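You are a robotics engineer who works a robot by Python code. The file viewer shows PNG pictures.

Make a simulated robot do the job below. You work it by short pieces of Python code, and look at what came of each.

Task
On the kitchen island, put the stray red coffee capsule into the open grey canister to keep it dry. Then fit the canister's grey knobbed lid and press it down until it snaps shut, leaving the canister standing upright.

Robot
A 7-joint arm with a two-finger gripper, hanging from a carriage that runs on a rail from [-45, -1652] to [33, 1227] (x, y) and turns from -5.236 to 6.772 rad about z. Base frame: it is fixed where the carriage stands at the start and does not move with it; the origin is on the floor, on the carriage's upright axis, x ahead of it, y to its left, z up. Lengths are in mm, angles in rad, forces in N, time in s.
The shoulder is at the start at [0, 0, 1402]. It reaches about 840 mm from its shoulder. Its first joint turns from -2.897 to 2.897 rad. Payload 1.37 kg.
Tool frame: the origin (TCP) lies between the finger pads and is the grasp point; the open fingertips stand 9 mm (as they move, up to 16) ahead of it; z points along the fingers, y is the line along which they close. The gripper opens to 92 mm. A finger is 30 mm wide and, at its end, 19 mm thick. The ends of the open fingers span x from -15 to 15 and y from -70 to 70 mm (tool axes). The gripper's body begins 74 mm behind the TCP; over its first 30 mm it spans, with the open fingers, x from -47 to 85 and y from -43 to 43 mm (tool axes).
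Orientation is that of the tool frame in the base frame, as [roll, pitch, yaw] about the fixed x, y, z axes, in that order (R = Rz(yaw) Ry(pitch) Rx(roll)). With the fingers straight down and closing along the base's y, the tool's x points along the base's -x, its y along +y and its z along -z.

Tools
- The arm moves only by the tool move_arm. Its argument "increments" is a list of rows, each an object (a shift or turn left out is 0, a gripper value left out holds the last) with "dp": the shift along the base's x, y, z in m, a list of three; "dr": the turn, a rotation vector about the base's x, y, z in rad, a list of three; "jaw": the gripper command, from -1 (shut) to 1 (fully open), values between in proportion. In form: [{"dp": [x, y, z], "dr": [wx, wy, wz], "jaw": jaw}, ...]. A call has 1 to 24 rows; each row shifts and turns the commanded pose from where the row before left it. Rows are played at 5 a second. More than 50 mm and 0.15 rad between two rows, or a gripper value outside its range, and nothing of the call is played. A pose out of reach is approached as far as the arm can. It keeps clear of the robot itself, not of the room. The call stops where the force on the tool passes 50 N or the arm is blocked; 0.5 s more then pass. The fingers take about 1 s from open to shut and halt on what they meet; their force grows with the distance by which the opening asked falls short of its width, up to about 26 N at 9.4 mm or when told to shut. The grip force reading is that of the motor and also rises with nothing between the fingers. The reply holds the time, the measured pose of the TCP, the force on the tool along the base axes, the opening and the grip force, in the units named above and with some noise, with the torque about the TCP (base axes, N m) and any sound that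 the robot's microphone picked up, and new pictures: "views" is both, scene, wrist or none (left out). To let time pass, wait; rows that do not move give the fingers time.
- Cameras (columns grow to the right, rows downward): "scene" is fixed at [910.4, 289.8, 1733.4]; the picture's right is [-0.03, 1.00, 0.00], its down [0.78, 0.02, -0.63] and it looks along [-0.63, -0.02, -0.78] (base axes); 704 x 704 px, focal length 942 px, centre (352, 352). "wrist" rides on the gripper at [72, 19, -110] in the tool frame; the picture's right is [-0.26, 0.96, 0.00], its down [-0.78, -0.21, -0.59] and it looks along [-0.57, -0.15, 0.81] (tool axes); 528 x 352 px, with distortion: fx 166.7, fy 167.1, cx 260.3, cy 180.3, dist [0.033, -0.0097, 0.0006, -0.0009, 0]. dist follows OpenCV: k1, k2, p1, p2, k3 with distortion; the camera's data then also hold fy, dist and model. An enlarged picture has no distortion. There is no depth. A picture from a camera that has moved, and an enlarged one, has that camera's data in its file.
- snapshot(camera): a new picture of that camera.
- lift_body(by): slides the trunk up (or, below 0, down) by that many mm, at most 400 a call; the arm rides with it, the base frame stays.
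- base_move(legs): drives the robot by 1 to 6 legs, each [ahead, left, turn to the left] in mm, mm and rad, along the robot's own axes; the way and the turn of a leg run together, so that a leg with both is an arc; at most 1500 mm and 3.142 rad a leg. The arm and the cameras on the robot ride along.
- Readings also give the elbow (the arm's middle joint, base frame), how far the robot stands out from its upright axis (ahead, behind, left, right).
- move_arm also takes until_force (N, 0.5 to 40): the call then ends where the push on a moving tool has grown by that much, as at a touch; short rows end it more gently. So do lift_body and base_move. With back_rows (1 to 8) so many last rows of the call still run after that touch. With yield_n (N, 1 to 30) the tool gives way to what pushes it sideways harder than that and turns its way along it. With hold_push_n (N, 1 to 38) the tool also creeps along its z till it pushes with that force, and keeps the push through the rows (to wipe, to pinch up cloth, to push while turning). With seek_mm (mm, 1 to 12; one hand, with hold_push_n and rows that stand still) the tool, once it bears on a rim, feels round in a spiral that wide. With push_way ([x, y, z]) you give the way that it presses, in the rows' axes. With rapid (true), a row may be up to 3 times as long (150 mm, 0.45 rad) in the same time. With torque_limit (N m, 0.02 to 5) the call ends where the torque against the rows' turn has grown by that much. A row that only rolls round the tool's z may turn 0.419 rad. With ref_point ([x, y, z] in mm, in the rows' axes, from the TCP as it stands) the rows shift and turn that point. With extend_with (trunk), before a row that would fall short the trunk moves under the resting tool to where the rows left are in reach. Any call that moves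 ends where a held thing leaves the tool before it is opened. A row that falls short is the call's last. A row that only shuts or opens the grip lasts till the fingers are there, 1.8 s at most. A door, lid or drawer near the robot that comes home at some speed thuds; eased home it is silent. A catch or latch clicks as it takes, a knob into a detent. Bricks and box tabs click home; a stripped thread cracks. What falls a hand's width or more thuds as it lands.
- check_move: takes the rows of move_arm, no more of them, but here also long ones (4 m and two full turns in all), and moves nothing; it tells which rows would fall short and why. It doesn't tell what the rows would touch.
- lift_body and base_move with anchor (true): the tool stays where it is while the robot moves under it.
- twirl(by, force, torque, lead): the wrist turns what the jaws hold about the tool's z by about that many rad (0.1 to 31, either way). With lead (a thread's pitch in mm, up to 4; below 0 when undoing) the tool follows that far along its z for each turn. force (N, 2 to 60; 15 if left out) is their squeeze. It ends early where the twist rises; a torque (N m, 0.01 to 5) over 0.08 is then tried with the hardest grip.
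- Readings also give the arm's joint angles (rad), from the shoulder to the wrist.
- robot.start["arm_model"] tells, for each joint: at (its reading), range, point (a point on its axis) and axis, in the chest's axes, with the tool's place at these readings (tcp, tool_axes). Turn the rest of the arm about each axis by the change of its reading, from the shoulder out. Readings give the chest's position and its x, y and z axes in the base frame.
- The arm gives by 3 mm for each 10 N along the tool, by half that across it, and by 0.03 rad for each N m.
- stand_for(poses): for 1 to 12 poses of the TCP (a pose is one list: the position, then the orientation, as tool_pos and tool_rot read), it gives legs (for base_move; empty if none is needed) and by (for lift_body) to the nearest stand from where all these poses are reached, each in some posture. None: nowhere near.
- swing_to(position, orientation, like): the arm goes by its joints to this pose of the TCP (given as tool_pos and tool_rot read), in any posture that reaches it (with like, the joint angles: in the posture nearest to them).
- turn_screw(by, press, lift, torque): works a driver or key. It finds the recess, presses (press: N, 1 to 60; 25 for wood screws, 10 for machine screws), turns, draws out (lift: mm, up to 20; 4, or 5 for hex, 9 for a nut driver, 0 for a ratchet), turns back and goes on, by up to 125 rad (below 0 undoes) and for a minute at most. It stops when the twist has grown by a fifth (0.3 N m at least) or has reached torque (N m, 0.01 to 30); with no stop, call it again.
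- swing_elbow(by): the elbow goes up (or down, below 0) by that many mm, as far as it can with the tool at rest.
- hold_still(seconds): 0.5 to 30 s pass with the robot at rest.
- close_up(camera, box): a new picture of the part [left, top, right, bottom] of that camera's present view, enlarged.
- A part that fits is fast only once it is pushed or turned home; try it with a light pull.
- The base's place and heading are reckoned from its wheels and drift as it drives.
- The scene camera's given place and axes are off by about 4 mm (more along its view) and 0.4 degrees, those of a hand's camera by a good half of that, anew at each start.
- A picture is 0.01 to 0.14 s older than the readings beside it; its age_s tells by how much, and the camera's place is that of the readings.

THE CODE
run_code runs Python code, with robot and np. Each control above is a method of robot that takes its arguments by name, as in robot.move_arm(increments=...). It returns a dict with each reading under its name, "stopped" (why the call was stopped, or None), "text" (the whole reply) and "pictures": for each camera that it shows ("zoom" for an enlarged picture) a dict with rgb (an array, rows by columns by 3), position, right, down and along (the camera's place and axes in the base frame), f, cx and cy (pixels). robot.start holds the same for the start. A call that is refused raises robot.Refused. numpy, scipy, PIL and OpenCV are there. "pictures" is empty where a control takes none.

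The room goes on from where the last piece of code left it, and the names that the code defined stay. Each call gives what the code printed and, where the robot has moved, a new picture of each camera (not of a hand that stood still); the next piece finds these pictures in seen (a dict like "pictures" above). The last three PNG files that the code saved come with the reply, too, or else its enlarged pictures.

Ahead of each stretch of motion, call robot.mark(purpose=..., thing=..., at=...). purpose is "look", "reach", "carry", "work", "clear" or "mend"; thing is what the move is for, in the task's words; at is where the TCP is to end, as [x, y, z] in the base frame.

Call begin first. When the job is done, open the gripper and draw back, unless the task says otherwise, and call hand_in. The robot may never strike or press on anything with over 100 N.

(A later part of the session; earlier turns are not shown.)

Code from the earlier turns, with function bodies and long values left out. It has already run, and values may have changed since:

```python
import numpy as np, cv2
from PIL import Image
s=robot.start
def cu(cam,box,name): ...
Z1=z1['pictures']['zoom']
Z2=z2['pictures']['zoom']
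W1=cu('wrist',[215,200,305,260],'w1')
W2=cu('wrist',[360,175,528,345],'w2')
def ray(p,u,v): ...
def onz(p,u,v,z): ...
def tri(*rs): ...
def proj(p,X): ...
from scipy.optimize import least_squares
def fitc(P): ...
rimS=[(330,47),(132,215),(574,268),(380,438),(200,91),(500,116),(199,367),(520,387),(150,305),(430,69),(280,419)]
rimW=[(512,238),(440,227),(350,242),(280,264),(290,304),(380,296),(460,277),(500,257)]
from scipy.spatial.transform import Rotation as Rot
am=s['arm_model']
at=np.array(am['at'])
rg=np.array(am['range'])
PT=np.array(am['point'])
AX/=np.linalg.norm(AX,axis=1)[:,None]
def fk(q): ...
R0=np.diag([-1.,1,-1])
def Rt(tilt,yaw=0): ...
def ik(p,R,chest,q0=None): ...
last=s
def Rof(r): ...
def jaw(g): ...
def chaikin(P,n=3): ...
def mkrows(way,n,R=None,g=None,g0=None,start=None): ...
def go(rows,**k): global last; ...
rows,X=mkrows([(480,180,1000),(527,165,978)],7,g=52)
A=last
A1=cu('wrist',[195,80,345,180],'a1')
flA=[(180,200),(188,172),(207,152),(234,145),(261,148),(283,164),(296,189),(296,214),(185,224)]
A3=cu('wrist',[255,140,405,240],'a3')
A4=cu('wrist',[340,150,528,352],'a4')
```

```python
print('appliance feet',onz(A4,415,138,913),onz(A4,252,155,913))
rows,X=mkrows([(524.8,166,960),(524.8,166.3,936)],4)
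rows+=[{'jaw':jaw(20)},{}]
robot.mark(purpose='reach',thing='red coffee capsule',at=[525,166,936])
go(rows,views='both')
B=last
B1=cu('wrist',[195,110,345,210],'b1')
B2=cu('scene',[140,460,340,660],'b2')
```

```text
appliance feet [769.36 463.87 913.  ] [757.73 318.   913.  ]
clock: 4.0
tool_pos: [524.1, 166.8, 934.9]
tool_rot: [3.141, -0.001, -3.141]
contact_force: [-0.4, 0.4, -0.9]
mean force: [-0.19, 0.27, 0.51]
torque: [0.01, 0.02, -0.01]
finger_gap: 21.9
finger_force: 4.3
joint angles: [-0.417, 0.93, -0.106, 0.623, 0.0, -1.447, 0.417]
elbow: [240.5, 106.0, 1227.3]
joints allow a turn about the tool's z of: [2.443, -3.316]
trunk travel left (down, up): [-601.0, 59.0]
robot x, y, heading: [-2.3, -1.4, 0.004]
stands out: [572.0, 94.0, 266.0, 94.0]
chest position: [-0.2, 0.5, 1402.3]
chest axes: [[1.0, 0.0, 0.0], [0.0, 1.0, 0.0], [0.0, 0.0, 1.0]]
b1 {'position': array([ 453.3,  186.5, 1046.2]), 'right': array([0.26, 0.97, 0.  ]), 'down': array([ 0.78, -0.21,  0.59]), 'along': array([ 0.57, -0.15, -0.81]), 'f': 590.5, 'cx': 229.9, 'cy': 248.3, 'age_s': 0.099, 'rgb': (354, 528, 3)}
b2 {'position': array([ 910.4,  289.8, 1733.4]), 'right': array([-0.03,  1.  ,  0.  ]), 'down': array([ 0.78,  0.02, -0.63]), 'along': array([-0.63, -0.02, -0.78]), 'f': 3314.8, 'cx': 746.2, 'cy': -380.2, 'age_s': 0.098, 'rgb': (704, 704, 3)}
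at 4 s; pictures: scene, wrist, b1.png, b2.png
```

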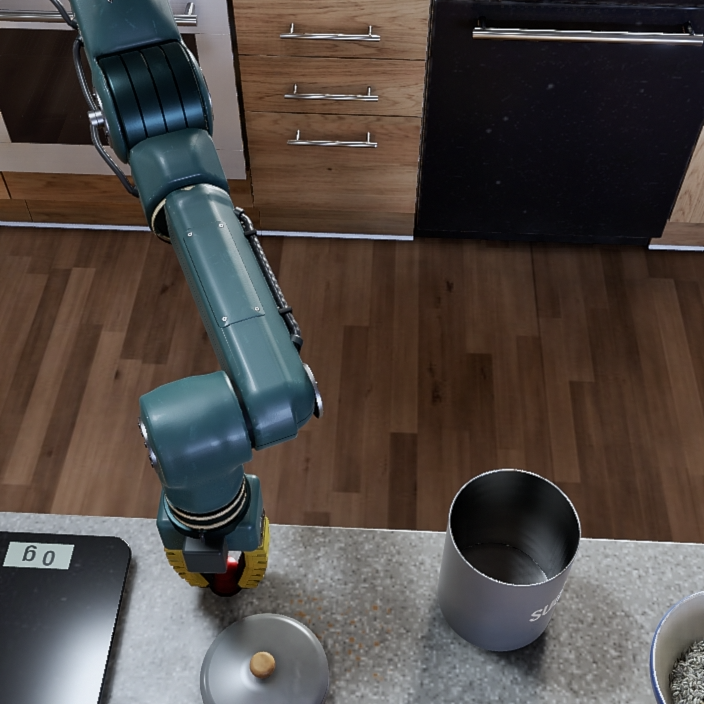

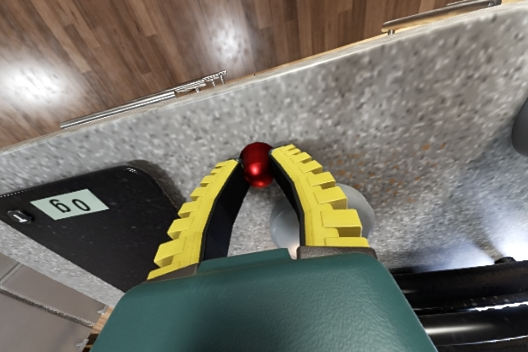

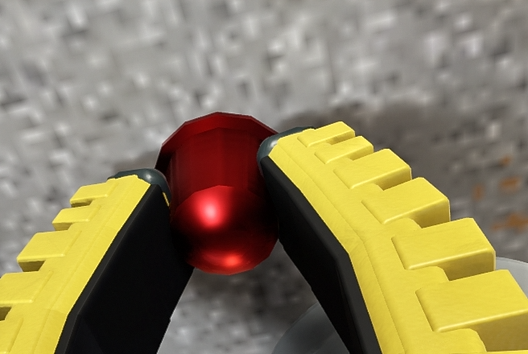

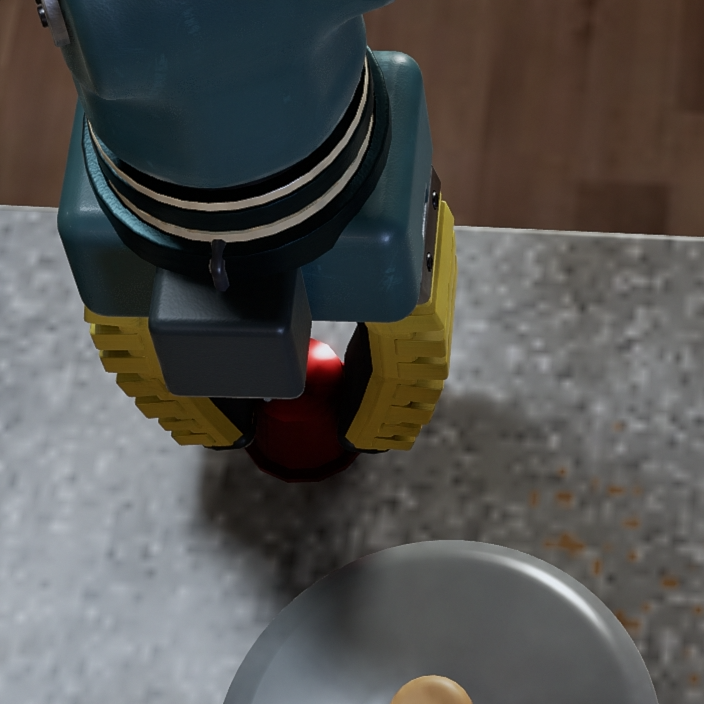

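```python
def toolx(p,r,u,v,x=15):
    o,d=ray(p,u,v);R=Rof(r);o=R.T@(o-np.array(r['tool_pos']));d=R.T@d;return o+d*(x-o[0])/d[0]
print('gap22')
for q in [(340,122),(362,137),(388,149),(425,178),(473,218),(521,270),(268,155),(258,153),(346,252)]: print(toolx(B1,B,*q))
print('gap52')
for q in [(211,1),(225,17),(250,36),(272,70),(311,115),(338,173),(379,252)]: print(toolx(A3,A,*q))
B3=cu('wrist',[255,165,405,265],'b3')
```

```text
gap22
[15.   28.58  4.35]
[15.   31.6  -4.49]
[ 15.    35.16 -11.55]
[ 15.    38.64 -24.11]
[ 15.    42.08 -37.74]
[ 15.    43.92 -50.82]
[15.   12.73 -2.52]
[15.   10.71 -0.59]
[ 15.    22.86 -39.42]
gap52
[15.   44.01  4.06]
[15.   44.58 -4.07]
[ 15.    46.45 -13.31]
[ 15.    46.19 -25.62]
[ 15.    47.1  -39.25]
[ 15.    45.56 -51.97]
[ 15.    44.35 -65.25]
b3 {'position': array([ 453.3,  186.5, 1046.2]), 'right': array([0.26, 0.97, 0.  ]), 'down': array([ 0.78, -0.21,  0.59]), 'along': array([ 0.57, -0.15, -0.81]), 'f': 596.3, 'cx': 19.0, 'cy': 54.6, 'age_s': 0.099, 'rgb': (354, 528, 3)}
at 4 s; pictures: b3.png
```

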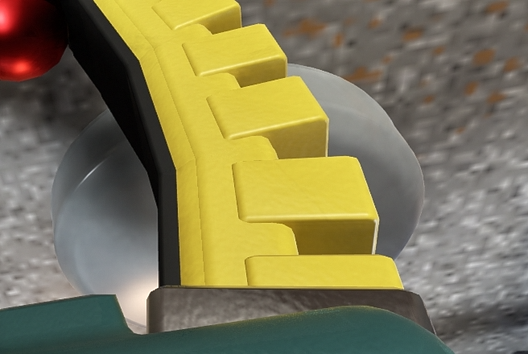

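```python
robot.mark(purpose='carry',thing='red coffee capsule',at=[535,413,985])
rows,X=mkrows([(524.5,166.8,1000),(528,167,1098)],6)
rows=[{'jaw':jaw(15)}]+rows
print(robot.check_move(increments=rows)['text'])
go(rows,views='wrist')
C=last;C_w=last['pictures']['wrist']
C1=cu('wrist',[215,110,365,210],'c1')
C2=cu('wrist',[330,0,528,140],'c2')
if last['stopped'] is None and last['finger_gap']>18 and last['tool_pos'][2]>1090:
    last=robot.base_move(legs=[[6.7,246,0]]);print(last['text'])
    D=last
```

```text
every row is in reach
clock: 6.2
tool_pos: [529.1, 166.5, 1098.1]
tool_rot: [-3.14, -0.001, -3.141]
contact_force: [0.2, 0.8, 0.1]
torque: [0.0, -0.03, -0.01]
finger_gap: 19.1
finger_force: 9.9
joint angles: [-0.417, 0.85, 0.166, 0.932, 0.0, -1.95, 0.417]
elbow: [244.5, 110.0, 1245.9]
joints allow a turn about the tool's z of: [2.443, -3.316]
trunk travel left (down, up): [-601.0, 59.0]
robot x, y, heading: [-2.3, -1.4, 0.004]
stands out: [576.0, 94.0, 270.0, 94.0]
chest position: [-0.2, 0.5, 1402.3]
chest axes: [[1.0, 0.0, 0.0], [0.0, 1.0, 0.0], [0.0, 0.0, 1.0]]
c1 {'position': array([ 457.5,  188.8, 1209.7]), 'right': array([ 0.26,  0.97, -0.  ]), 'down': array([ 0.78, -0.21,  0.59]), 'along': array([ 0.57, -0.16, -0.81]), 'f': 591.5, 'cx': 160.2, 'cy': 248.2, 'age_s': 0.104, 'rgb': (354, 528, 3)}
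c2 {'position': array([ 457.5,  188.8, 1209.7]), 'right': array([ 0.26,  0.97, -0.  ]), 'down': array([ 0.78, -0.21,  0.59]), 'along': array([ 0.57, -0.16, -0.81]), 'f': 405.5, 'cx': -148.2, 'cy': 449.9, 'age_s': 0.104, 'rgb': (354, 528, 3)}
clock: 8.1
tool_pos: [535.1, 414.5, 1097.8]
tool_rot: [3.141, -0.001, -3.141]
contact_force: [-0.5, 0.4, 0.2]
torque: [-0.03, -0.03, 0.0]
finger_gap: 19.1
finger_force: 9.3
joint angles: [-0.415, 0.85, 0.166, 0.932, 0.0, -1.95, 0.417]
elbow: [249.9, 357.1, 1244.6]
trunk travel left (down, up): [-601.0, 59.0]
robot x, y, heading: [8.6, 245.8, -0.001]
stands out: [576.0, 94.0, 270.0, 94.0]
chest position: [6.8, 245.7, 1401.9]
chest axes: [[1.0, 0.0001, 0.0], [-0.0001, 1.0, 0.0], [0.0, 0.0, 1.0]]
at 8 s; pictures: scene, wrist, c1.png, c2.png
```

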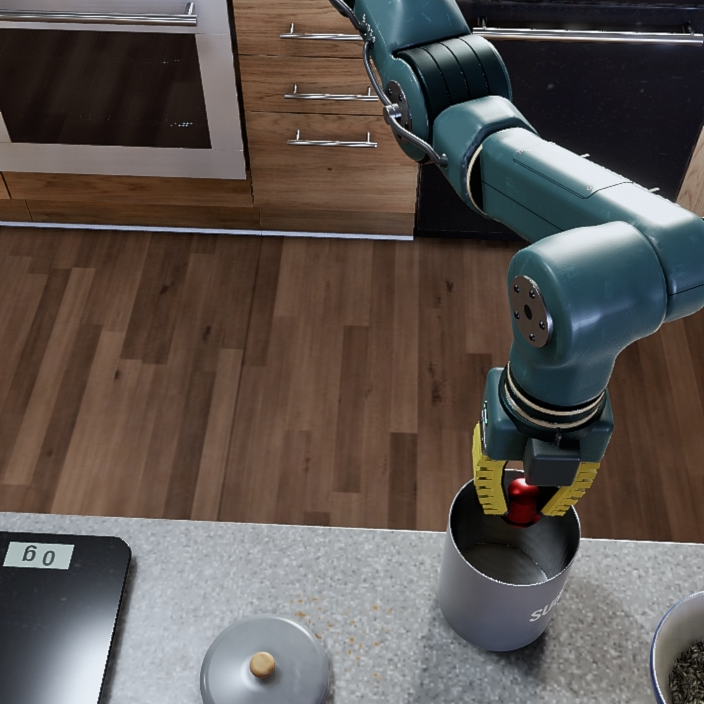

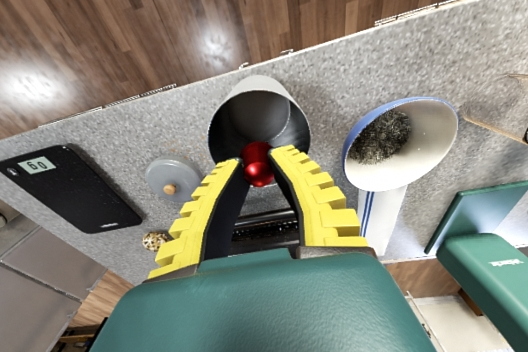

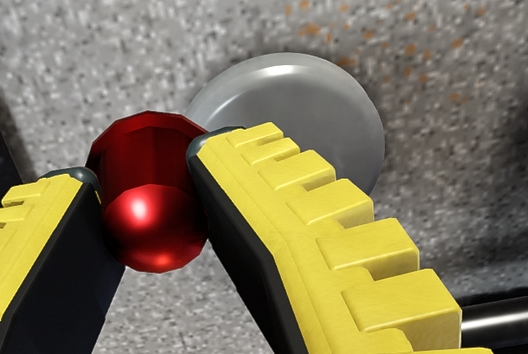

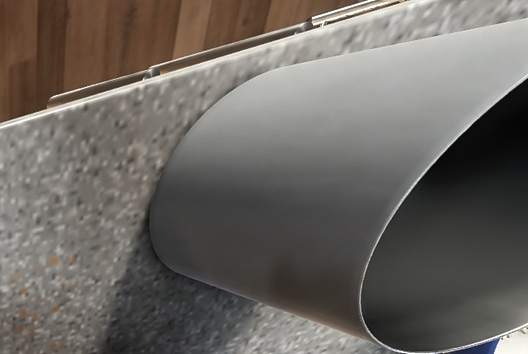

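```python
D1=cu('wrist',[190,70,330,190],'d1')
D2=cu('wrist',[135,150,215,210],'d2')
D3=cu('scene',[430,400,630,600],'d3')
```

```text
d1 {'position': array([ 463.7,  434.6, 1209.2]), 'right': array([0.26, 0.96, 0.  ]), 'down': array([ 0.78, -0.21,  0.59]), 'along': array([ 0.57, -0.15, -0.81]), 'f': 498.3, 'cx': 264.5, 'cy': 325.2, 'age_s': 0.101, 'rgb': (354, 528, 3)}
d2 {'position': array([ 463.7,  434.6, 1209.2]), 'right': array([0.26, 0.96, 0.  ]), 'down': array([ 0.78, -0.21,  0.59]), 'along': array([ 0.57, -0.15, -0.81]), 'f': 991.0, 'cx': 764.1, 'cy': 178.7, 'age_s': 0.101, 'rgb': (354, 528, 3)}
d3 {'position': array([ 910.4,  289.8, 1733.4]), 'right': array([-0.03,  1.  ,  0.  ]), 'down': array([ 0.78,  0.02, -0.63]), 'along': array([-0.63, -0.02, -0.78]), 'f': 3314.8, 'cx': -274.6, 'cy': -169.0, 'age_s': 0.1, 'rgb': (704, 704, 3)}
at 8 s; pictures: d1.png, d2.png, d3.png
```

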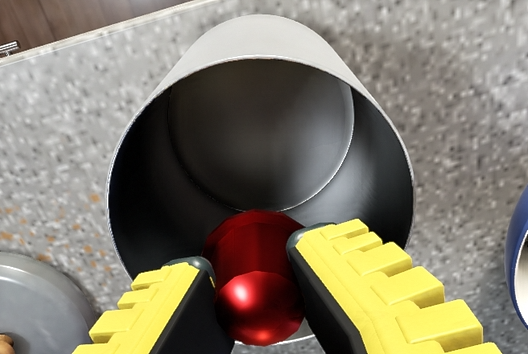

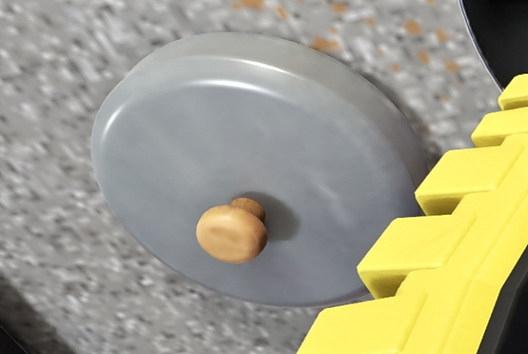

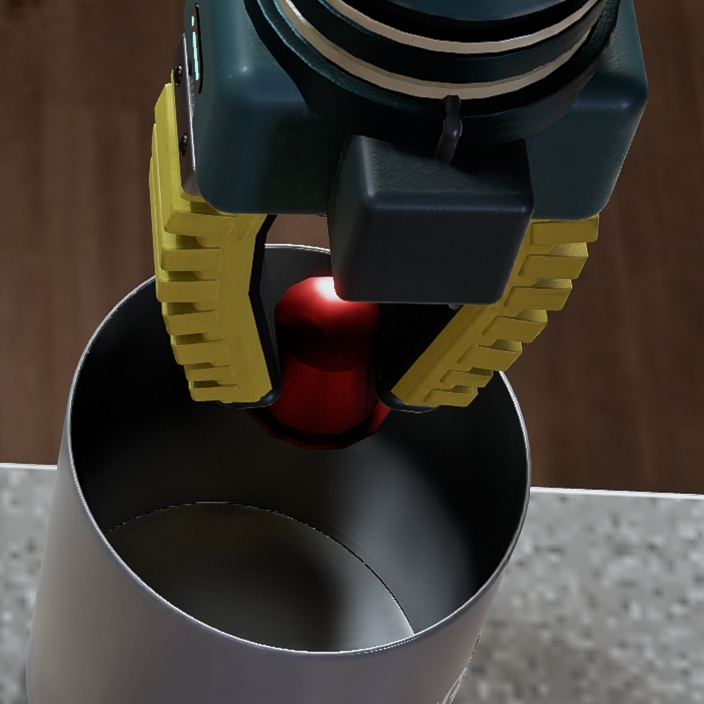

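```python
rimD=[(107,205),(116,150),(140,112),(180,78),(220,61),(258,57),(300,62),(345,81),(383,114),(405,152),(414,195),(411,232),(115,250),(130,278),(300,339)]
rimC=[(360,300),(368,258),(392,210),(440,152),(490,107),(525,79),(372,337),(410,352),(470,344),(520,326)]
for z in (1044,1046,1048,1050,1052):
    out=[]
    for p,pp in((D1,rimD),(C2,rimC),(W2,rimW),(Z2,rimS)):
        a=fitc(np.array([onz(p,*q,z) for q in pp]));out+=[a[0],round(float(a[1]),2),round(float(np.abs(a[2]).max()),2),'|']
    print(z,*out)
bot=[(167,110),(177,152),(200,187),(232,210),(290,208),(322,188),(345,155),(354,115)]
for z in (912,915,918):print('inner bottom',z,fitc(np.array([onz(D1,*q,z) for q in bot]))[:2])
print('knob',tri(ray(D2,232,234),ray(Z1,369.5,548)))
```

```text
1044 [536.94 413.2 ] 54.11 0.69 | [536.15 419.18] 52.34 0.67 | [551.15 425.24] 54.83 2.03 | [535.28 412.96] 53.25 0.56 |
1046 [536.06 413.45] 53.45 0.68 | [535.2 416.4] 51.71 0.66 | [543.   420.55] 53.19 1.97 | [536.37 412.6 ] 53.09 0.56 |
1048 [535.17 413.71] 52.8 0.68 | [534.25 413.62] 51.08 0.65 | [534.85 415.85] 51.55 1.91 | [537.46 412.24] 52.94 0.56 |
1050 [534.28 413.97] 52.14 0.67 | [533.3  410.84] 50.45 0.64 | [526.7  411.15] 49.9 1.85 | [538.55 411.89] 52.78 0.55 |
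1052 [533.4  414.23] 51.49 0.66 | [532.35 408.06] 49.82 0.63 | [518.56 406.45] 48.26 1.79 | [539.64 411.53] 52.63 0.55 |
inner bottom 912 (array([535.87, 412.92]), np.float64(52.57847741960907))
inner bottom 915 (array([535.14, 413.14]), np.float64(52.04773908763793))
inner bottom 918 (array([534.41, 413.36]), np.float64(51.517000755685594))
knob (array([621.19, 206.14, 949.36]), [np.float64(0.43948616206988234), np.float64(0.4394861620700049)])
at 8 s; pictures: none, as the robot has not moved
```

```python
rows,X=mkrows([(535.2,413.6,1060),(535.2,413.6,984)],8)
print(robot.check_move(increments=rows)['text'])
robot.mark(purpose='carry',thing='red coffee capsule',at=[535,414,984])
go(rows,views='none')
if last['stopped'] is None and np.linalg.norm(last['contact_force'])<4:
    robot.mark(purpose='clear',thing='red coffee capsule',at=[535,414,1085])
    go([{'jaw':jaw(38)}],views='both')
E=last
E1=cu('wrist',[160,60,380,260],'e1')
E2=cu('scene',[420,470,640,690],'e2')
```

```text
every row is in reach
clock: 10.2
tool_pos: [533.4, 413.4, 983.8]
tool_rot: [3.141, -0.001, -3.141]
contact_force: [0.3, 0.0, -0.4]
torque: [-0.03, -0.02, 0.0]
finger_gap: 19.1
finger_force: 9.6
joint angles: [-0.415, 0.836, 0.026, 0.773, 0.0, -1.637, 0.415]
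elbow: [242.6, 351.1, 1222.9]
joints allow a turn about the tool's z of: [2.443, -3.316]
trunk travel left (down, up): [-601.0, 59.0]
robot x, y, heading: [4.3, 249.5, 0.002]
stands out: [574.0, 94.0, 265.0, 94.0]
chest position: [5.5, 247.1, 1401.6]
chest axes: [[1.0, 0.0001, 0.0], [-0.0001, 1.0, 0.0], [0.0, 0.0, 1.0]]
clock: 10.7
tool_pos: [534.4, 414.9, 984.4]
tool_rot: [3.141, -0.001, -3.141]
contact_force: [0.8, 0.1, -0.2]
mean force: [0.01, -0.11, -0.32]
torque: [-0.02, 0.01, 0.03]
finger_gap: 39.2
finger_force: 1.9
joint angles: [-0.415, 0.843, 0.023, 0.764, 0.0, -1.632, 0.415]
elbow: [242.3, 348.3, 1222.2]
joints allow a turn about the tool's z of: [2.443, -3.316]
trunk travel left (down, up): [-601.0, 59.0]
robot x, y, heading: [4.3, 249.5, 0.002]
stands out: [575.0, 94.0, 265.0, 94.0]
chest position: [5.6, 247.1, 1401.6]
chest axes: [[1.0, 0.0001, 0.0], [-0.0001, 1.0, 0.0], [0.0, 0.0, 1.0]]
e1 {'position': array([ 462.5,  432.9, 1094.7]), 'right': array([ 0.26,  0.96, -0.  ]), 'down': array([ 0.78, -0.21,  0.59]), 'along': array([ 0.57, -0.16, -0.81]), 'f': 299.1, 'cx': 246.8, 'cy': 212.5, 'age_s': 0.1, 'rgb': (354, 528, 3)}
e2 {'position': array([ 910.4,  289.8, 1733.4]), 'right': array([-0.03,  1.  ,  0.  ]), 'down': array([ 0.78,  0.02, -0.63]), 'along': array([-0.63, -0.02, -0.78]), 'f': 3013.4, 'cx': -217.6, 'cy': -377.6, 'age_s': 0.1, 'rgb': (704, 704, 3)}
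at 11 s; pictures: scene, wrist, e1.png, e2.png
```

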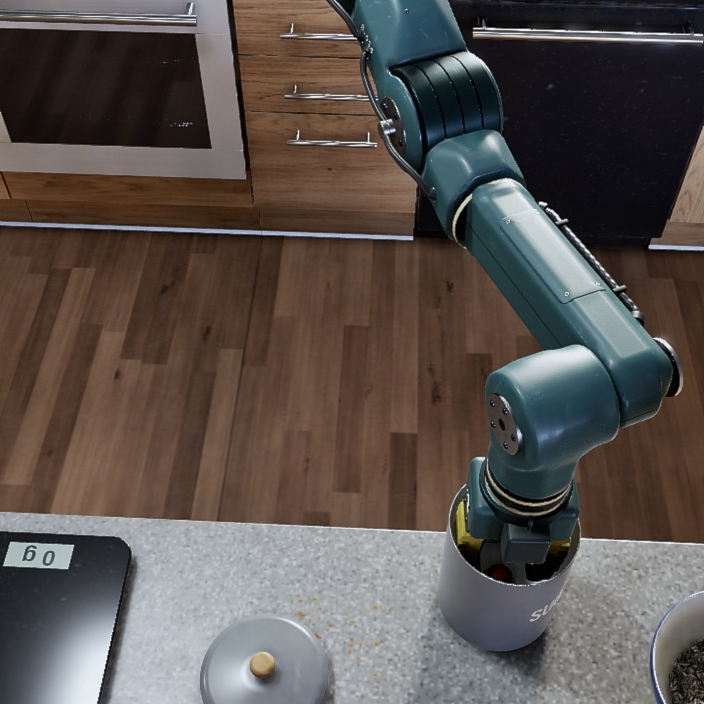

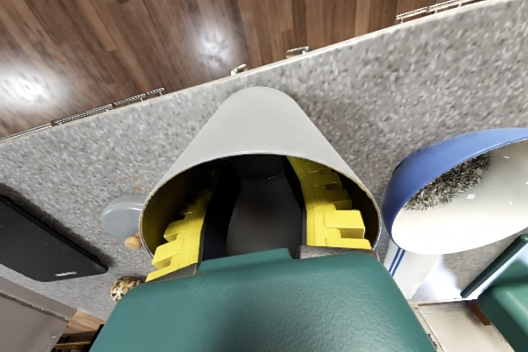

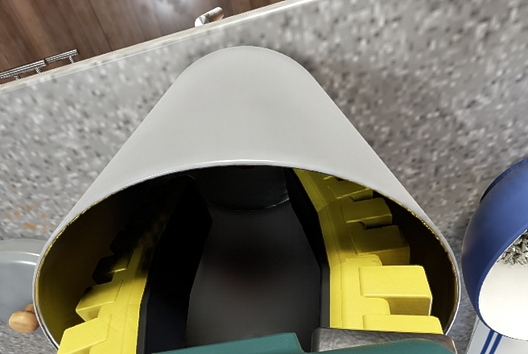

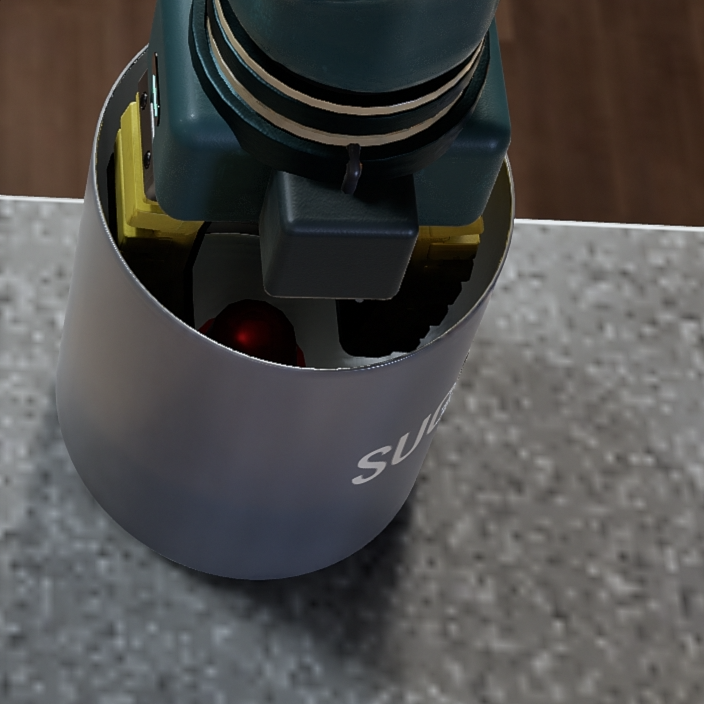

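```python
lb=[(135,63),(160,46),(200,34),(240,32),(290,41),(340,62),(385,96),(415,135)]
for z in (912,914,916): print(z,fitc(np.array([onz(D2,*q,z) for q in lb])))
lt=[(91,150),(100,190),(130,235),(180,274),(240,299),(290,306),(340,302)]
for z in (922,925,928): print(z,fitc(np.array([onz(D2,*q,z) for q in lt])))
def circ(c,r,z,n=90):
    a=np.linspace(0,2*np.pi,n);return np.c_[c[0]+r*np.cos(a),c[1]+r*np.sin(a),np.full(n,z)]
def overlay(p,curves,name,sc=2):
    im=cv2.resize(p['rgb'],None,fx=sc,fy=sc,interpolation=cv2.INTER_CUBIC).copy()
    cols=[(255,0,0),(0,255,0),(0,128,255),(255,0,255),(0,255,255),(255,255,0)]
    for i,c in enumerate(curves):
        for u in proj(p,c)*sc: cv2.circle(im,(int(round(u[0])),int(round(u[1]))),1,cols[i%6],-1)
    Image.fromarray(im).save(name+'.png')
c=(620.5,206.3)
overlay(D2,[circ(c,56,913),circ(c,55,926),circ(c,5.5,930,20),circ(c,11,949,30)],'o1',3)
ch=np.array([6.,247,1402.])
for dz in (0,-60,-100,-130):
    print(dz)
    for p,t in (((590,215,1090),.1),((620,206,1090),.1),((620,206,990),.1),((620,206,945),.1),((620,206,945),.07),((535,413,1130),.1),((535,413,1070),.1)):
        q,e=ik(np.array(p,float),Rt(t),ch+[0,0,dz]);print('  ',p,t,q,round(e,1))
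```

```text
912 (array([620.63, 205.84]), np.float64(56.50508165187291), array([ 0.19, -0.03, -0.25, -0.12,  0.02,  0.26,  0.11, -0.19]))
914 (array([619.57, 207.38]), np.float64(56.1248321118215), array([ 0.19, -0.03, -0.25, -0.12,  0.02,  0.26,  0.11, -0.18]))
916 (array([618.52, 208.92]), np.float64(55.74458257176544), array([ 0.19, -0.03, -0.24, -0.12,  0.02,  0.26,  0.1 , -0.18]))
922 (array([623.76, 199.78]), np.float64(55.211332168602794), array([-0.1 , -0.02,  0.18,  0.07, -0.01, -0.41,  0.28]))
925 (array([622.09, 202.24]), np.float64(54.63461212506012), array([-0.09, -0.02,  0.18,  0.07, -0.01, -0.41,  0.28]))
928 (array([620.42, 204.69]), np.float64(54.05789208151701), array([-0.09, -0.02,  0.18,  0.07, -0.01, -0.4 ,  0.28]))
0
   (590, 215, 1090) 0.1 [-0.05  0.92  0.05  0.93 -0.01 -1.81  0.05] 0.0
   (620, 206, 1090) 0.1 [-0.03  1.16 -0.07  0.65 -0.   -1.64  0.03] 0.0
   (620, 206, 990) 0.1 [-0.03  1.26 -0.22  0.34 -0.   -1.26  0.04] 9.0
   (620, 206, 945) 0.1 [-0.04  1.18 -0.22  0.34 -0.01 -1.16  0.04] 21.9
   (620, 206, 945) 0.07 [-0.04  1.19 -0.22  0.34 -0.01 -1.19  0.04] 26.7
   (535, 413, 1130) 0.1 [-0.43  0.81  0.16  1.12 -0.05 -2.    0.41] 0.0
   (535, 413, 1070) 0.1 [-0.43  0.71  0.2   1.03 -0.04 -1.85  0.42] 0.0
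-60
   (590, 215, 1090) 0.1 [-0.05  0.98  0.1   0.96 -0.01 -1.94  0.05] 0.0
   (620, 206, 1090) 0.1 [-0.03  1.19 -0.02  0.71 -0.   -1.78  0.03] 0.0
   (620, 206, 990) 0.1 [-0.03  1.19 -0.13  0.54 -0.   -1.5   0.03] 0.0
   (620, 206, 945) 0.1 [-0.03  1.28 -0.22  0.34 -0.   -1.29  0.03] 5.3
   (620, 206, 945) 0.07 [-0.03  1.28 -0.22  0.34 -0.   -1.31  0.04] 10.4
   (535, 413, 1130) 0.1 [-0.43  0.72  0.69  0.69 -0.05 -2.01  0.41] 0.0
   (535, 413, 1070) 0.1 [-0.43  0.81  0.16  1.12 -0.05 -2.    0.41] 0.0
-100
   (590, 215, 1090) 0.1 [-0.05  1.04  0.12  0.95 -0.01 -2.01  0.05] 0.0
   (620, 206, 1090) 0.1 [-0.03  1.25 -0.01  0.71 -0.   -1.85  0.03] 0.0
   (620, 206, 990) 0.1 [-0.03  1.16 -0.07  0.65 -0.   -1.64  0.03] 0.0
   (620, 206, 945) 0.1 [-0.03  1.2  -0.15  0.52 -0.   -1.48  0.03] 0.0
   (620, 206, 945) 0.07 [-0.03  1.35 -0.22  0.34 -0.   -1.39  0.03] 2.2
   (535, 413, 1130) 0.1 [-0.43  0.77  0.86  0.47 -0.05 -2.01  0.41] 0.0
   (535, 413, 1070) 0.1 [-0.43  0.72  0.56  0.82 -0.05 -2.01  0.41] 0.0
-130
   (590, 215, 1090) 0.1 [-0.05  1.    0.37  0.73 -0.01 -2.01  0.05] 0.0
   (620, 206, 1090) 0.1 [-0.03  1.31 -0.01  0.69 -0.   -1.89  0.03] 0.0
   (620, 206, 990) 0.1 [-0.03  1.17 -0.04  0.69 -0.   -1.72  0.03] 0.0
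   (620, 206, 945) 0.1 [-0.03  1.12  0.04  0.52 -0.   -1.57  0.03] 0.0
   (620, 206, 945) 0.07 [-0.03  1.26 -0.13  0.49 -0.   -1.55  0.03] 0.0
   (535, 413, 1130) 0.1 [-0.43  0.84  0.93  0.33 -0.05 -2.01  0.41] 0.0
   (535, 413, 1070) 0.1 [-0.43  0.72  0.74  0.64 -0.05 -2.01  0.41] 0.0
at 11 s; pictures: o1.png
```

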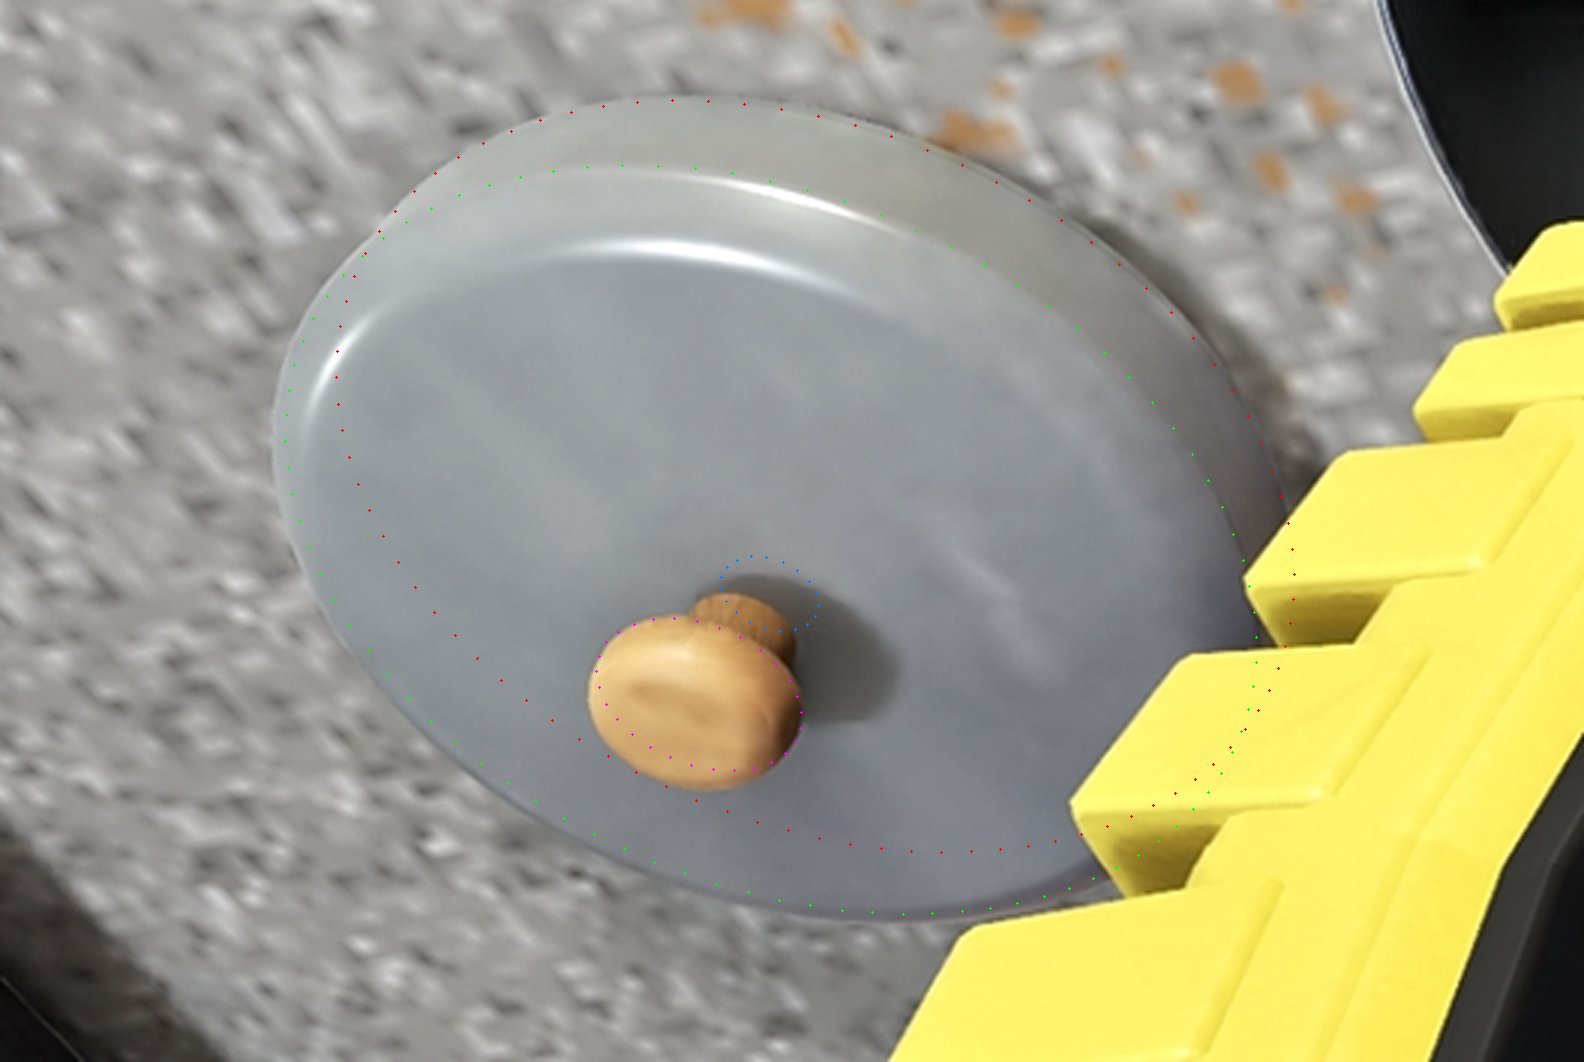

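```python
def fix(p):
    q=dict(p);q['position']=p['position']+np.array([-2.3,1.4,0]);return q
for q in [(191,400),(225,403),(262,403),(272,391),(281,392),(270,404),(250,297),(391,390),(381,395),(405,406),(468,406),(400,410)]:
    print(q,toolx(fix(D3),D,*q,x=-15),toolx(fix(D3),D,*q,x=-12))
for q in [(268,122),(232,127),(205,136),(187,152),(198,155),(215,135),(272,255)]:
    print(q,toolx(C1,C,*q,x=15),toolx(C1,C,*q,x=12),toolx(C1,C,*q,x=10))
rows,X=mkrows([(535,414,1050),(535,414,1095),(545,370,1108),(600,230,1108),(612,206,1105)],13)
# turn only once the fingers are out of the canister
w=Rot.from_matrix(Rt(0.1)@Rof(last).T).as_rotvec()
k=[i for i in range(13) if X[i][2]>1070]
for i in k: rows[i]['dr']=[float(v) for v in w/len(k)]
print(X,k);print(robot.check_move(increments=rows)['text'])
```

```text
(191, 400) [-15.   -31.45   5.26] [-12.   -30.68  10.65]
(225, 403) [-15.   -23.94   6.24] [-12.   -23.11  11.64]
(262, 403) [-15.   -15.94   5.87] [-12.   -15.04  11.26]
(272, 391) [-15.   -14.45   0.5 ] [-12.   -13.54   5.84]
(281, 392) [-15.   -12.46   0.84] [-12.   -11.53   6.19]
(270, 404) [-15.   -14.15   6.23] [-12.   -13.24  11.62]
(250, 297) [-15.  -24.  -38.6] [-12.   -23.16 -33.59]
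(391, 390) [-15.    11.01  -1.12] [-12.    12.13   4.21]
(381, 395) [-15.     9.2    1.16] [-12.    10.31   6.51]
(405, 406) [-15.    15.11   5.75] [-12.    16.27  11.13]
(468, 406) [-15.    28.68   5.11] [-12.    29.95  10.49]
(400, 410) [-15.    14.32   7.57] [-12.    15.47  12.97]
(268, 122) [15.   30.58  6.54] [12.   31.03 12.79] [10.   31.33 16.96]
(232, 127) [15.   22.95  8.42] [12.   22.99 14.77] [10.   23.02 19.  ]
(205, 136) [15.   16.85  7.3 ] [12.   16.56 13.59] [10.   16.38 17.78]
(187, 152) [15.   12.6   1.85] [12.   12.09  7.85] [10.   11.75 11.85]
(198, 155) [15.   14.86 -0.69] [12.   14.47  5.18] [10.   14.21  9.09]
(215, 135) [15.   19.02  6.59] [12.   18.85 12.84] [10.   18.74 17.01]
(272, 255) [ 15.    24.47 -38.89] [ 12.    24.59 -35.04] [ 10.    24.67 -32.48]
[[ 534.4   414.9   984.4 ]
 [ 534.51  414.74  996.34]
 [ 534.67  414.49 1014.3 ]
 [ 534.87  414.2  1037.75]
 [ 534.99  414.01 1065.84]
 [ 537.05  405.   1094.74]
 [ 545.06  374.31 1104.87]
 [ 556.49  341.79 1107.27]
 [ 568.51  310.19 1107.98]
 [ 580.08  280.77 1107.97]
 [ 590.5   254.68 1107.78]
 [ 599.38  232.98 1107.35]
 [ 606.69  216.61 1106.33]
 [ 612.    206.   1105.  ]] [5, 6, 7, 8, 9, 10, 11, 12]
every row is in reach
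at 11 s; pictures: scene, wrist
```

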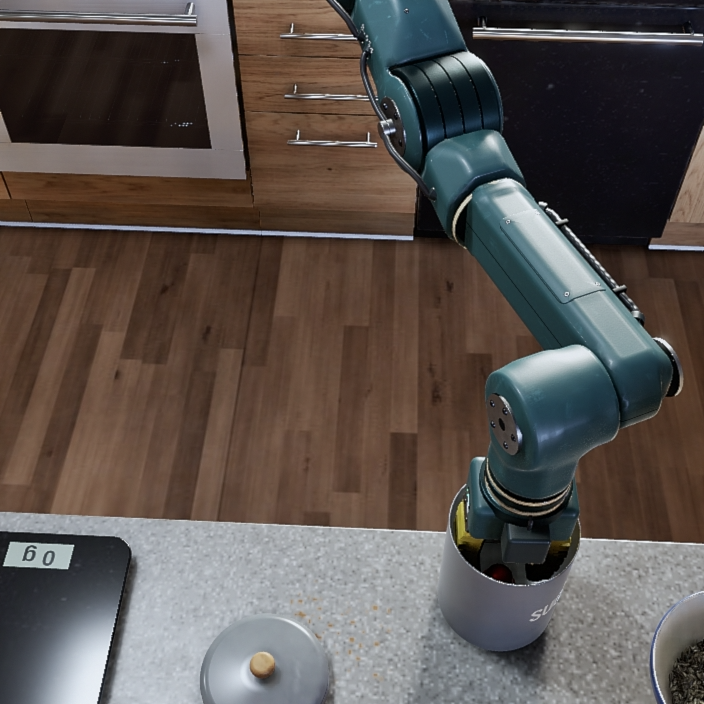

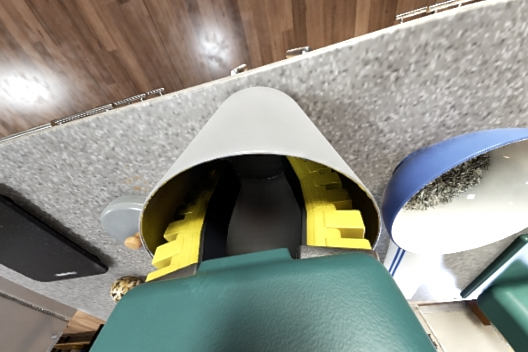

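```python
for i in k: rows[i]['jaw']=jaw(44)
robot.mark(purpose='reach',thing='grey knobbed lid',at=[620,206,950])
go(rows,views='none')
if last['stopped'] is None:
    last=robot.lift_body(by=-118);print(last['text'])
F=last
F1=cu('wrist',[170,80,350,220],'f1')
F2=cu('scene',[160,504,360,704],'f2')
F3=cu('scene',[410,455,620,665],'f3')
```

```text
clock: 13.7
tool_pos: [611.4, 204.4, 1104.5]
tool_rot: [-3.138, 0.097, -3.138]
contact_force: [-1.2, -0.8, -0.5]
torque: [0.03, -0.01, -0.01]
finger_gap: 45.1
finger_force: 2.6
joint angles: [-0.031, 1.045, 0.089, 0.677, -0.005, -1.716, 0.026]
elbow: [297.6, 255.3, 1292.2]
joints allow a turn about the tool's z of: [2.967, -2.967]
trunk travel left (down, up): [-601.0, 59.0]
robot x, y, heading: [4.3, 249.5, 0.002]
stands out: [644.0, 94.0, 123.0, 94.0]
chest position: [5.4, 247.1, 1401.6]
chest axes: [[1.0, 0.0001, -0.0002], [-0.0001, 1.0, 0.0], [0.0002, 0.0, 1.0]]
clock: 15.7
tool_pos: [612.1, 204.9, 986.5]
tool_rot: [-3.136, 0.099, -3.138]
contact_force: [0.0, -0.1, 0.2]
torque: [0.02, -0.03, -0.03]
finger_gap: 45.1
finger_force: 2.9
joint angles: [-0.031, 1.068, 0.033, 0.723, -0.007, -1.726, 0.026]
elbow: [295.8, 257.5, 1168.6]
trunk travel left (down, up): [-483.0, 177.0]
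robot x, y, heading: [4.3, 249.5, 0.002]
stands out: [644.0, 94.0, 123.0, 94.0]
chest position: [6.9, 247.9, 1284.3]
chest axes: [[1.0, 0.0001, -0.0001], [-0.0001, 1.0, 0.0], [0.0001, 0.0, 1.0]]
f1 {'position': array([ 530. ,  224.6, 1090. ]), 'right': array([0.26, 0.97, 0.02]), 'down': array([ 0.72, -0.21,  0.66]), 'along': array([ 0.65, -0.16, -0.75]), 'f': 425.9, 'cx': 264.3, 'cy': 253.2, 'age_s': 0.091, 'rgb': (354, 528, 3)}
f2 {'position': array([ 910.4,  289.8, 1733.4]), 'right': array([-0.03,  1.  ,  0.  ]), 'down': array([ 0.78,  0.02, -0.63]), 'along': array([-0.63, -0.02, -0.78]), 'f': 3314.8, 'cx': 675.8, 'cy': -535.0, 'age_s': 0.09, 'rgb': (704, 704, 3)}
f3 {'position': array([ 910.4,  289.8, 1733.4]), 'right': array([-0.03,  1.  ,  0.  ]), 'down': array([ 0.78,  0.02, -0.63]), 'along': array([-0.63, -0.02, -0.78]), 'f': 3156.9, 'cx': -194.4, 'cy': -345.3, 'age_s': 0.09, 'rgb': (704, 704, 3)}
at 16 s; pictures: scene, wrist, f1.png, f2.png, f3.png
```

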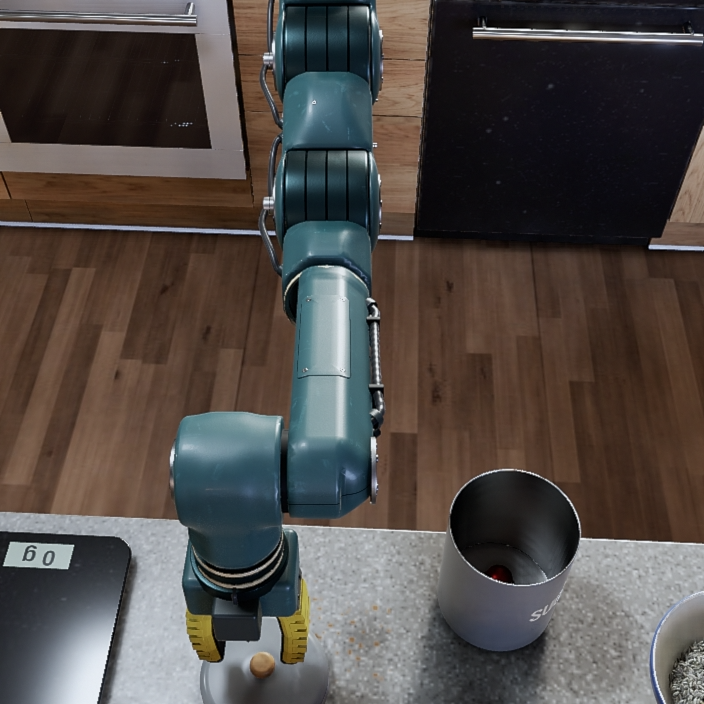

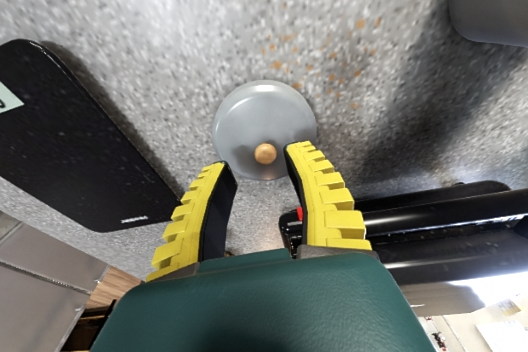

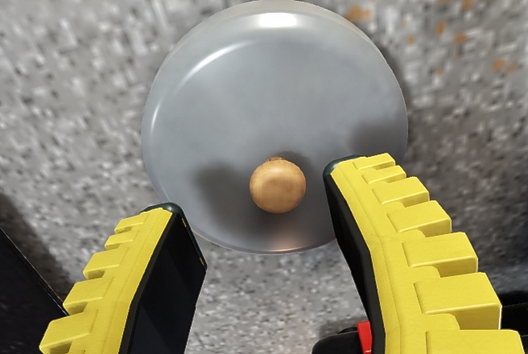

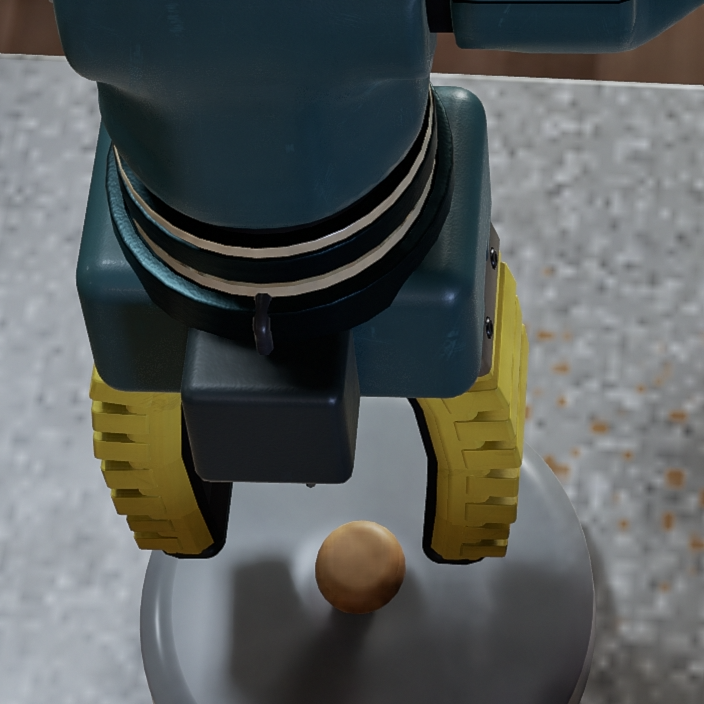

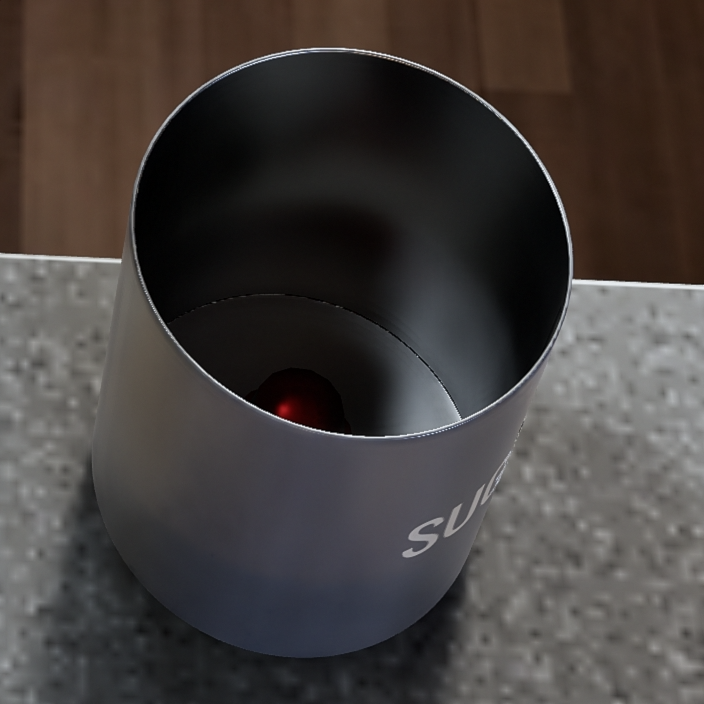

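```python
print(tri(ray(F1,277.5,186),ray(D2,232,234)),tri(ray(F1,277.5,186),ray(Z1,369.5,548)),tri(ray(F1,277.5,186),ray(fix(Z1),369.5,548)))
lf=[(141,140),(150,180),(230,248),(275,253),(320,245),(408,125),(404,155),(148,100)]
for z in (924,926,928):print(z,fitc(np.array([onz(F1,*q,z) for q in lf])))
for q in [(138,548),(170,556),(215,556),(424,552),(440,563),(470,563),(506,556)]:
    print(q,toolx(fix(F2),F,*q,x=-15),toolx(fix(F2),F,*q,x=-13))
for q in [(388,154),(358,155),(335,161),(323,173)]:
    print(q,toolx(F1,F,*q,x=15),toolx(F1,F,*q,x=13))
for t in (0.1,0.085,0.07):
    rows,X=mkrows([(618,206.8,965),(619.5,206.8,949)],3,R=Rt(t));print(t,robot.check_move(increments=rows)['text'])
```

```text
(array([617.6 , 209.6 , 953.29]), [np.float64(0.8788603908644722), np.float64(0.8788603908645969)]) (array([620.67, 207.61, 946.94]), [np.float64(1.3756258519751197), np.float64(1.37562585197514)]) (array([619.18, 208.55, 949.22]), [np.float64(0.6828778611656116), np.float64(0.6828778611656258)])
924 (array([619.99, 208.85]), np.float64(56.54408581626304), array([ 0.14,  0.38,  0.21, -0.39, -0.02,  0.25, -0.07, -0.5 ]))
926 (array([618.91, 209.04]), np.float64(55.86283177028346), array([ 0.14,  0.37,  0.2 , -0.38, -0.02,  0.25, -0.07, -0.49]))
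928 (array([617.83, 209.23]), np.float64(55.181577724311), array([ 0.14,  0.37,  0.2 , -0.38, -0.02,  0.25, -0.07, -0.49]))
(138, 548) [-15.   -45.29   7.23] [-13.   -46.    11.31]
(170, 556) [-15.   -38.26  10.81] [-13.   -38.93  14.91]
(215, 556) [-15.   -27.78  10.24] [-13.   -28.4   14.34]
(424, 552) [-15.    20.8    5.59] [-13.    20.46   9.67]
(440, 563) [-15.    24.26  10.87] [-13.    23.94  14.97]
(470, 563) [-15.    31.21  10.48] [-13.    30.93  14.58]
(506, 556) [-15.    39.65   6.54] [-13.    39.41  10.62]
(388, 154) [15.   40.94  4.38] [13.   41.71  8.48]
(358, 155) [15.   33.06  8.51] [13.   33.55 12.76]
(335, 161) [15.   26.12  8.3 ] [13.   26.36 12.54]
(323, 173) [15.   21.81  2.42] [13.   21.89  6.45]
0.1 every row is in reach
0.085 every row is in reach
0.07 every row is in reach
at 16 s; pictures: scene, wrist
```

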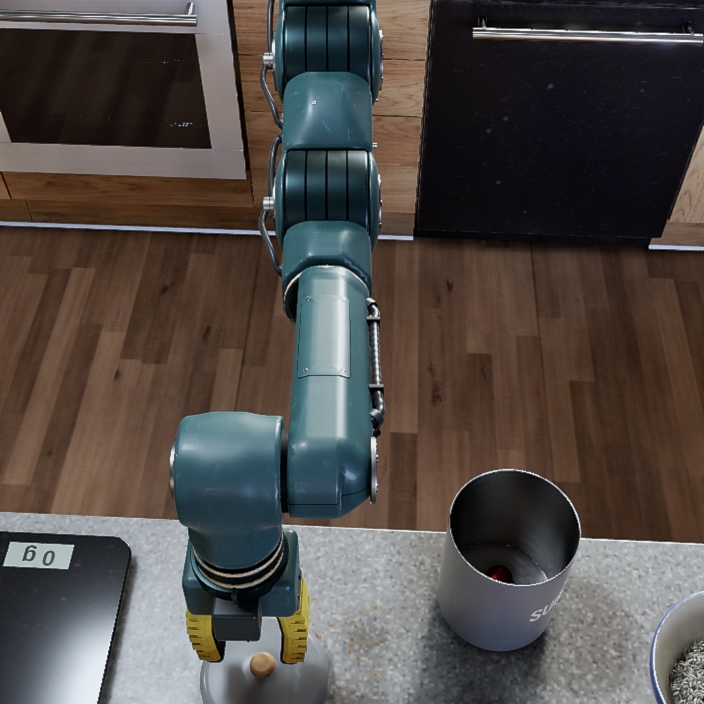

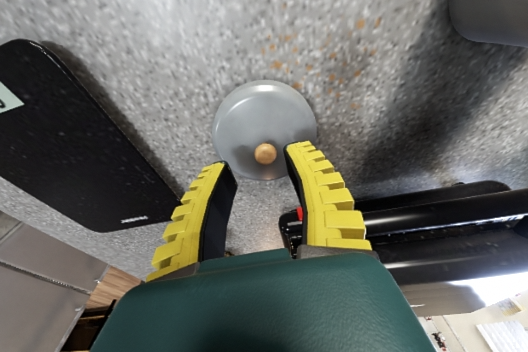

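```python
rows,X=mkrows([(618,208,968),(619.2,208.4,951.5)],4,R=Rt(0.075))
print(robot.check_move(increments=rows)['text'])
rows+=[{'jaw':-1}]
robot.mark(purpose='reach',thing='grey knobbed lid',at=[619,208,951])
go(rows,views='none')
G=last
G1=cu('wrist',[170,80,350,240],'g1')
G2=cu('scene',[160,504,360,704],'g2')
```

```text
every row is in reach
clock: 17.9
tool_pos: [618.6, 207.9, 952.0]
tool_rot: [3.14, 0.074, 3.138]
contact_force: [-0.1, -0.3, 0.8]
torque: [-0.01, -0.01, -0.01]
finger_gap: 13.2
finger_force: 27.5
joint angles: [-0.033, 1.216, -0.094, 0.501, -0.002, -1.548, 0.038]
elbow: [306.4, 257.3, 1192.9]
joints allow a turn about the tool's z of: [2.967, -2.967]
trunk travel left (down, up): [-483.0, 177.0]
robot x, y, heading: [4.3, 249.5, 0.002]
stands out: [653.0, 94.0, 123.0, 94.0]
chest position: [7.0, 247.9, 1284.3]
chest axes: [[1.0, 0.0001, 0.0], [-0.0001, 1.0, 0.0], [0.0, 0.0, 1.0]]
g1 {'position': array([ 539.5,  226.8, 1057.8]), 'right': array([0.26, 0.96, 0.02]), 'down': array([ 0.73, -0.21,  0.64]), 'along': array([ 0.63, -0.16, -0.76]), 'f': 372.7, 'cx': 264.3, 'cy': 221.6, 'age_s': 0.089, 'rgb': (354, 528, 3)}
g2 {'position': array([ 910.4,  289.8, 1733.4]), 'right': array([-0.03,  1.  ,  0.  ]), 'down': array([ 0.78,  0.02, -0.63]), 'along': array([-0.63, -0.02, -0.78]), 'f': 3314.8, 'cx': 675.8, 'cy': -535.0, 'age_s': 0.088, 'rgb': (704, 704, 3)}
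at 18 s; pictures: scene, wrist, g1.png, g2.png
```

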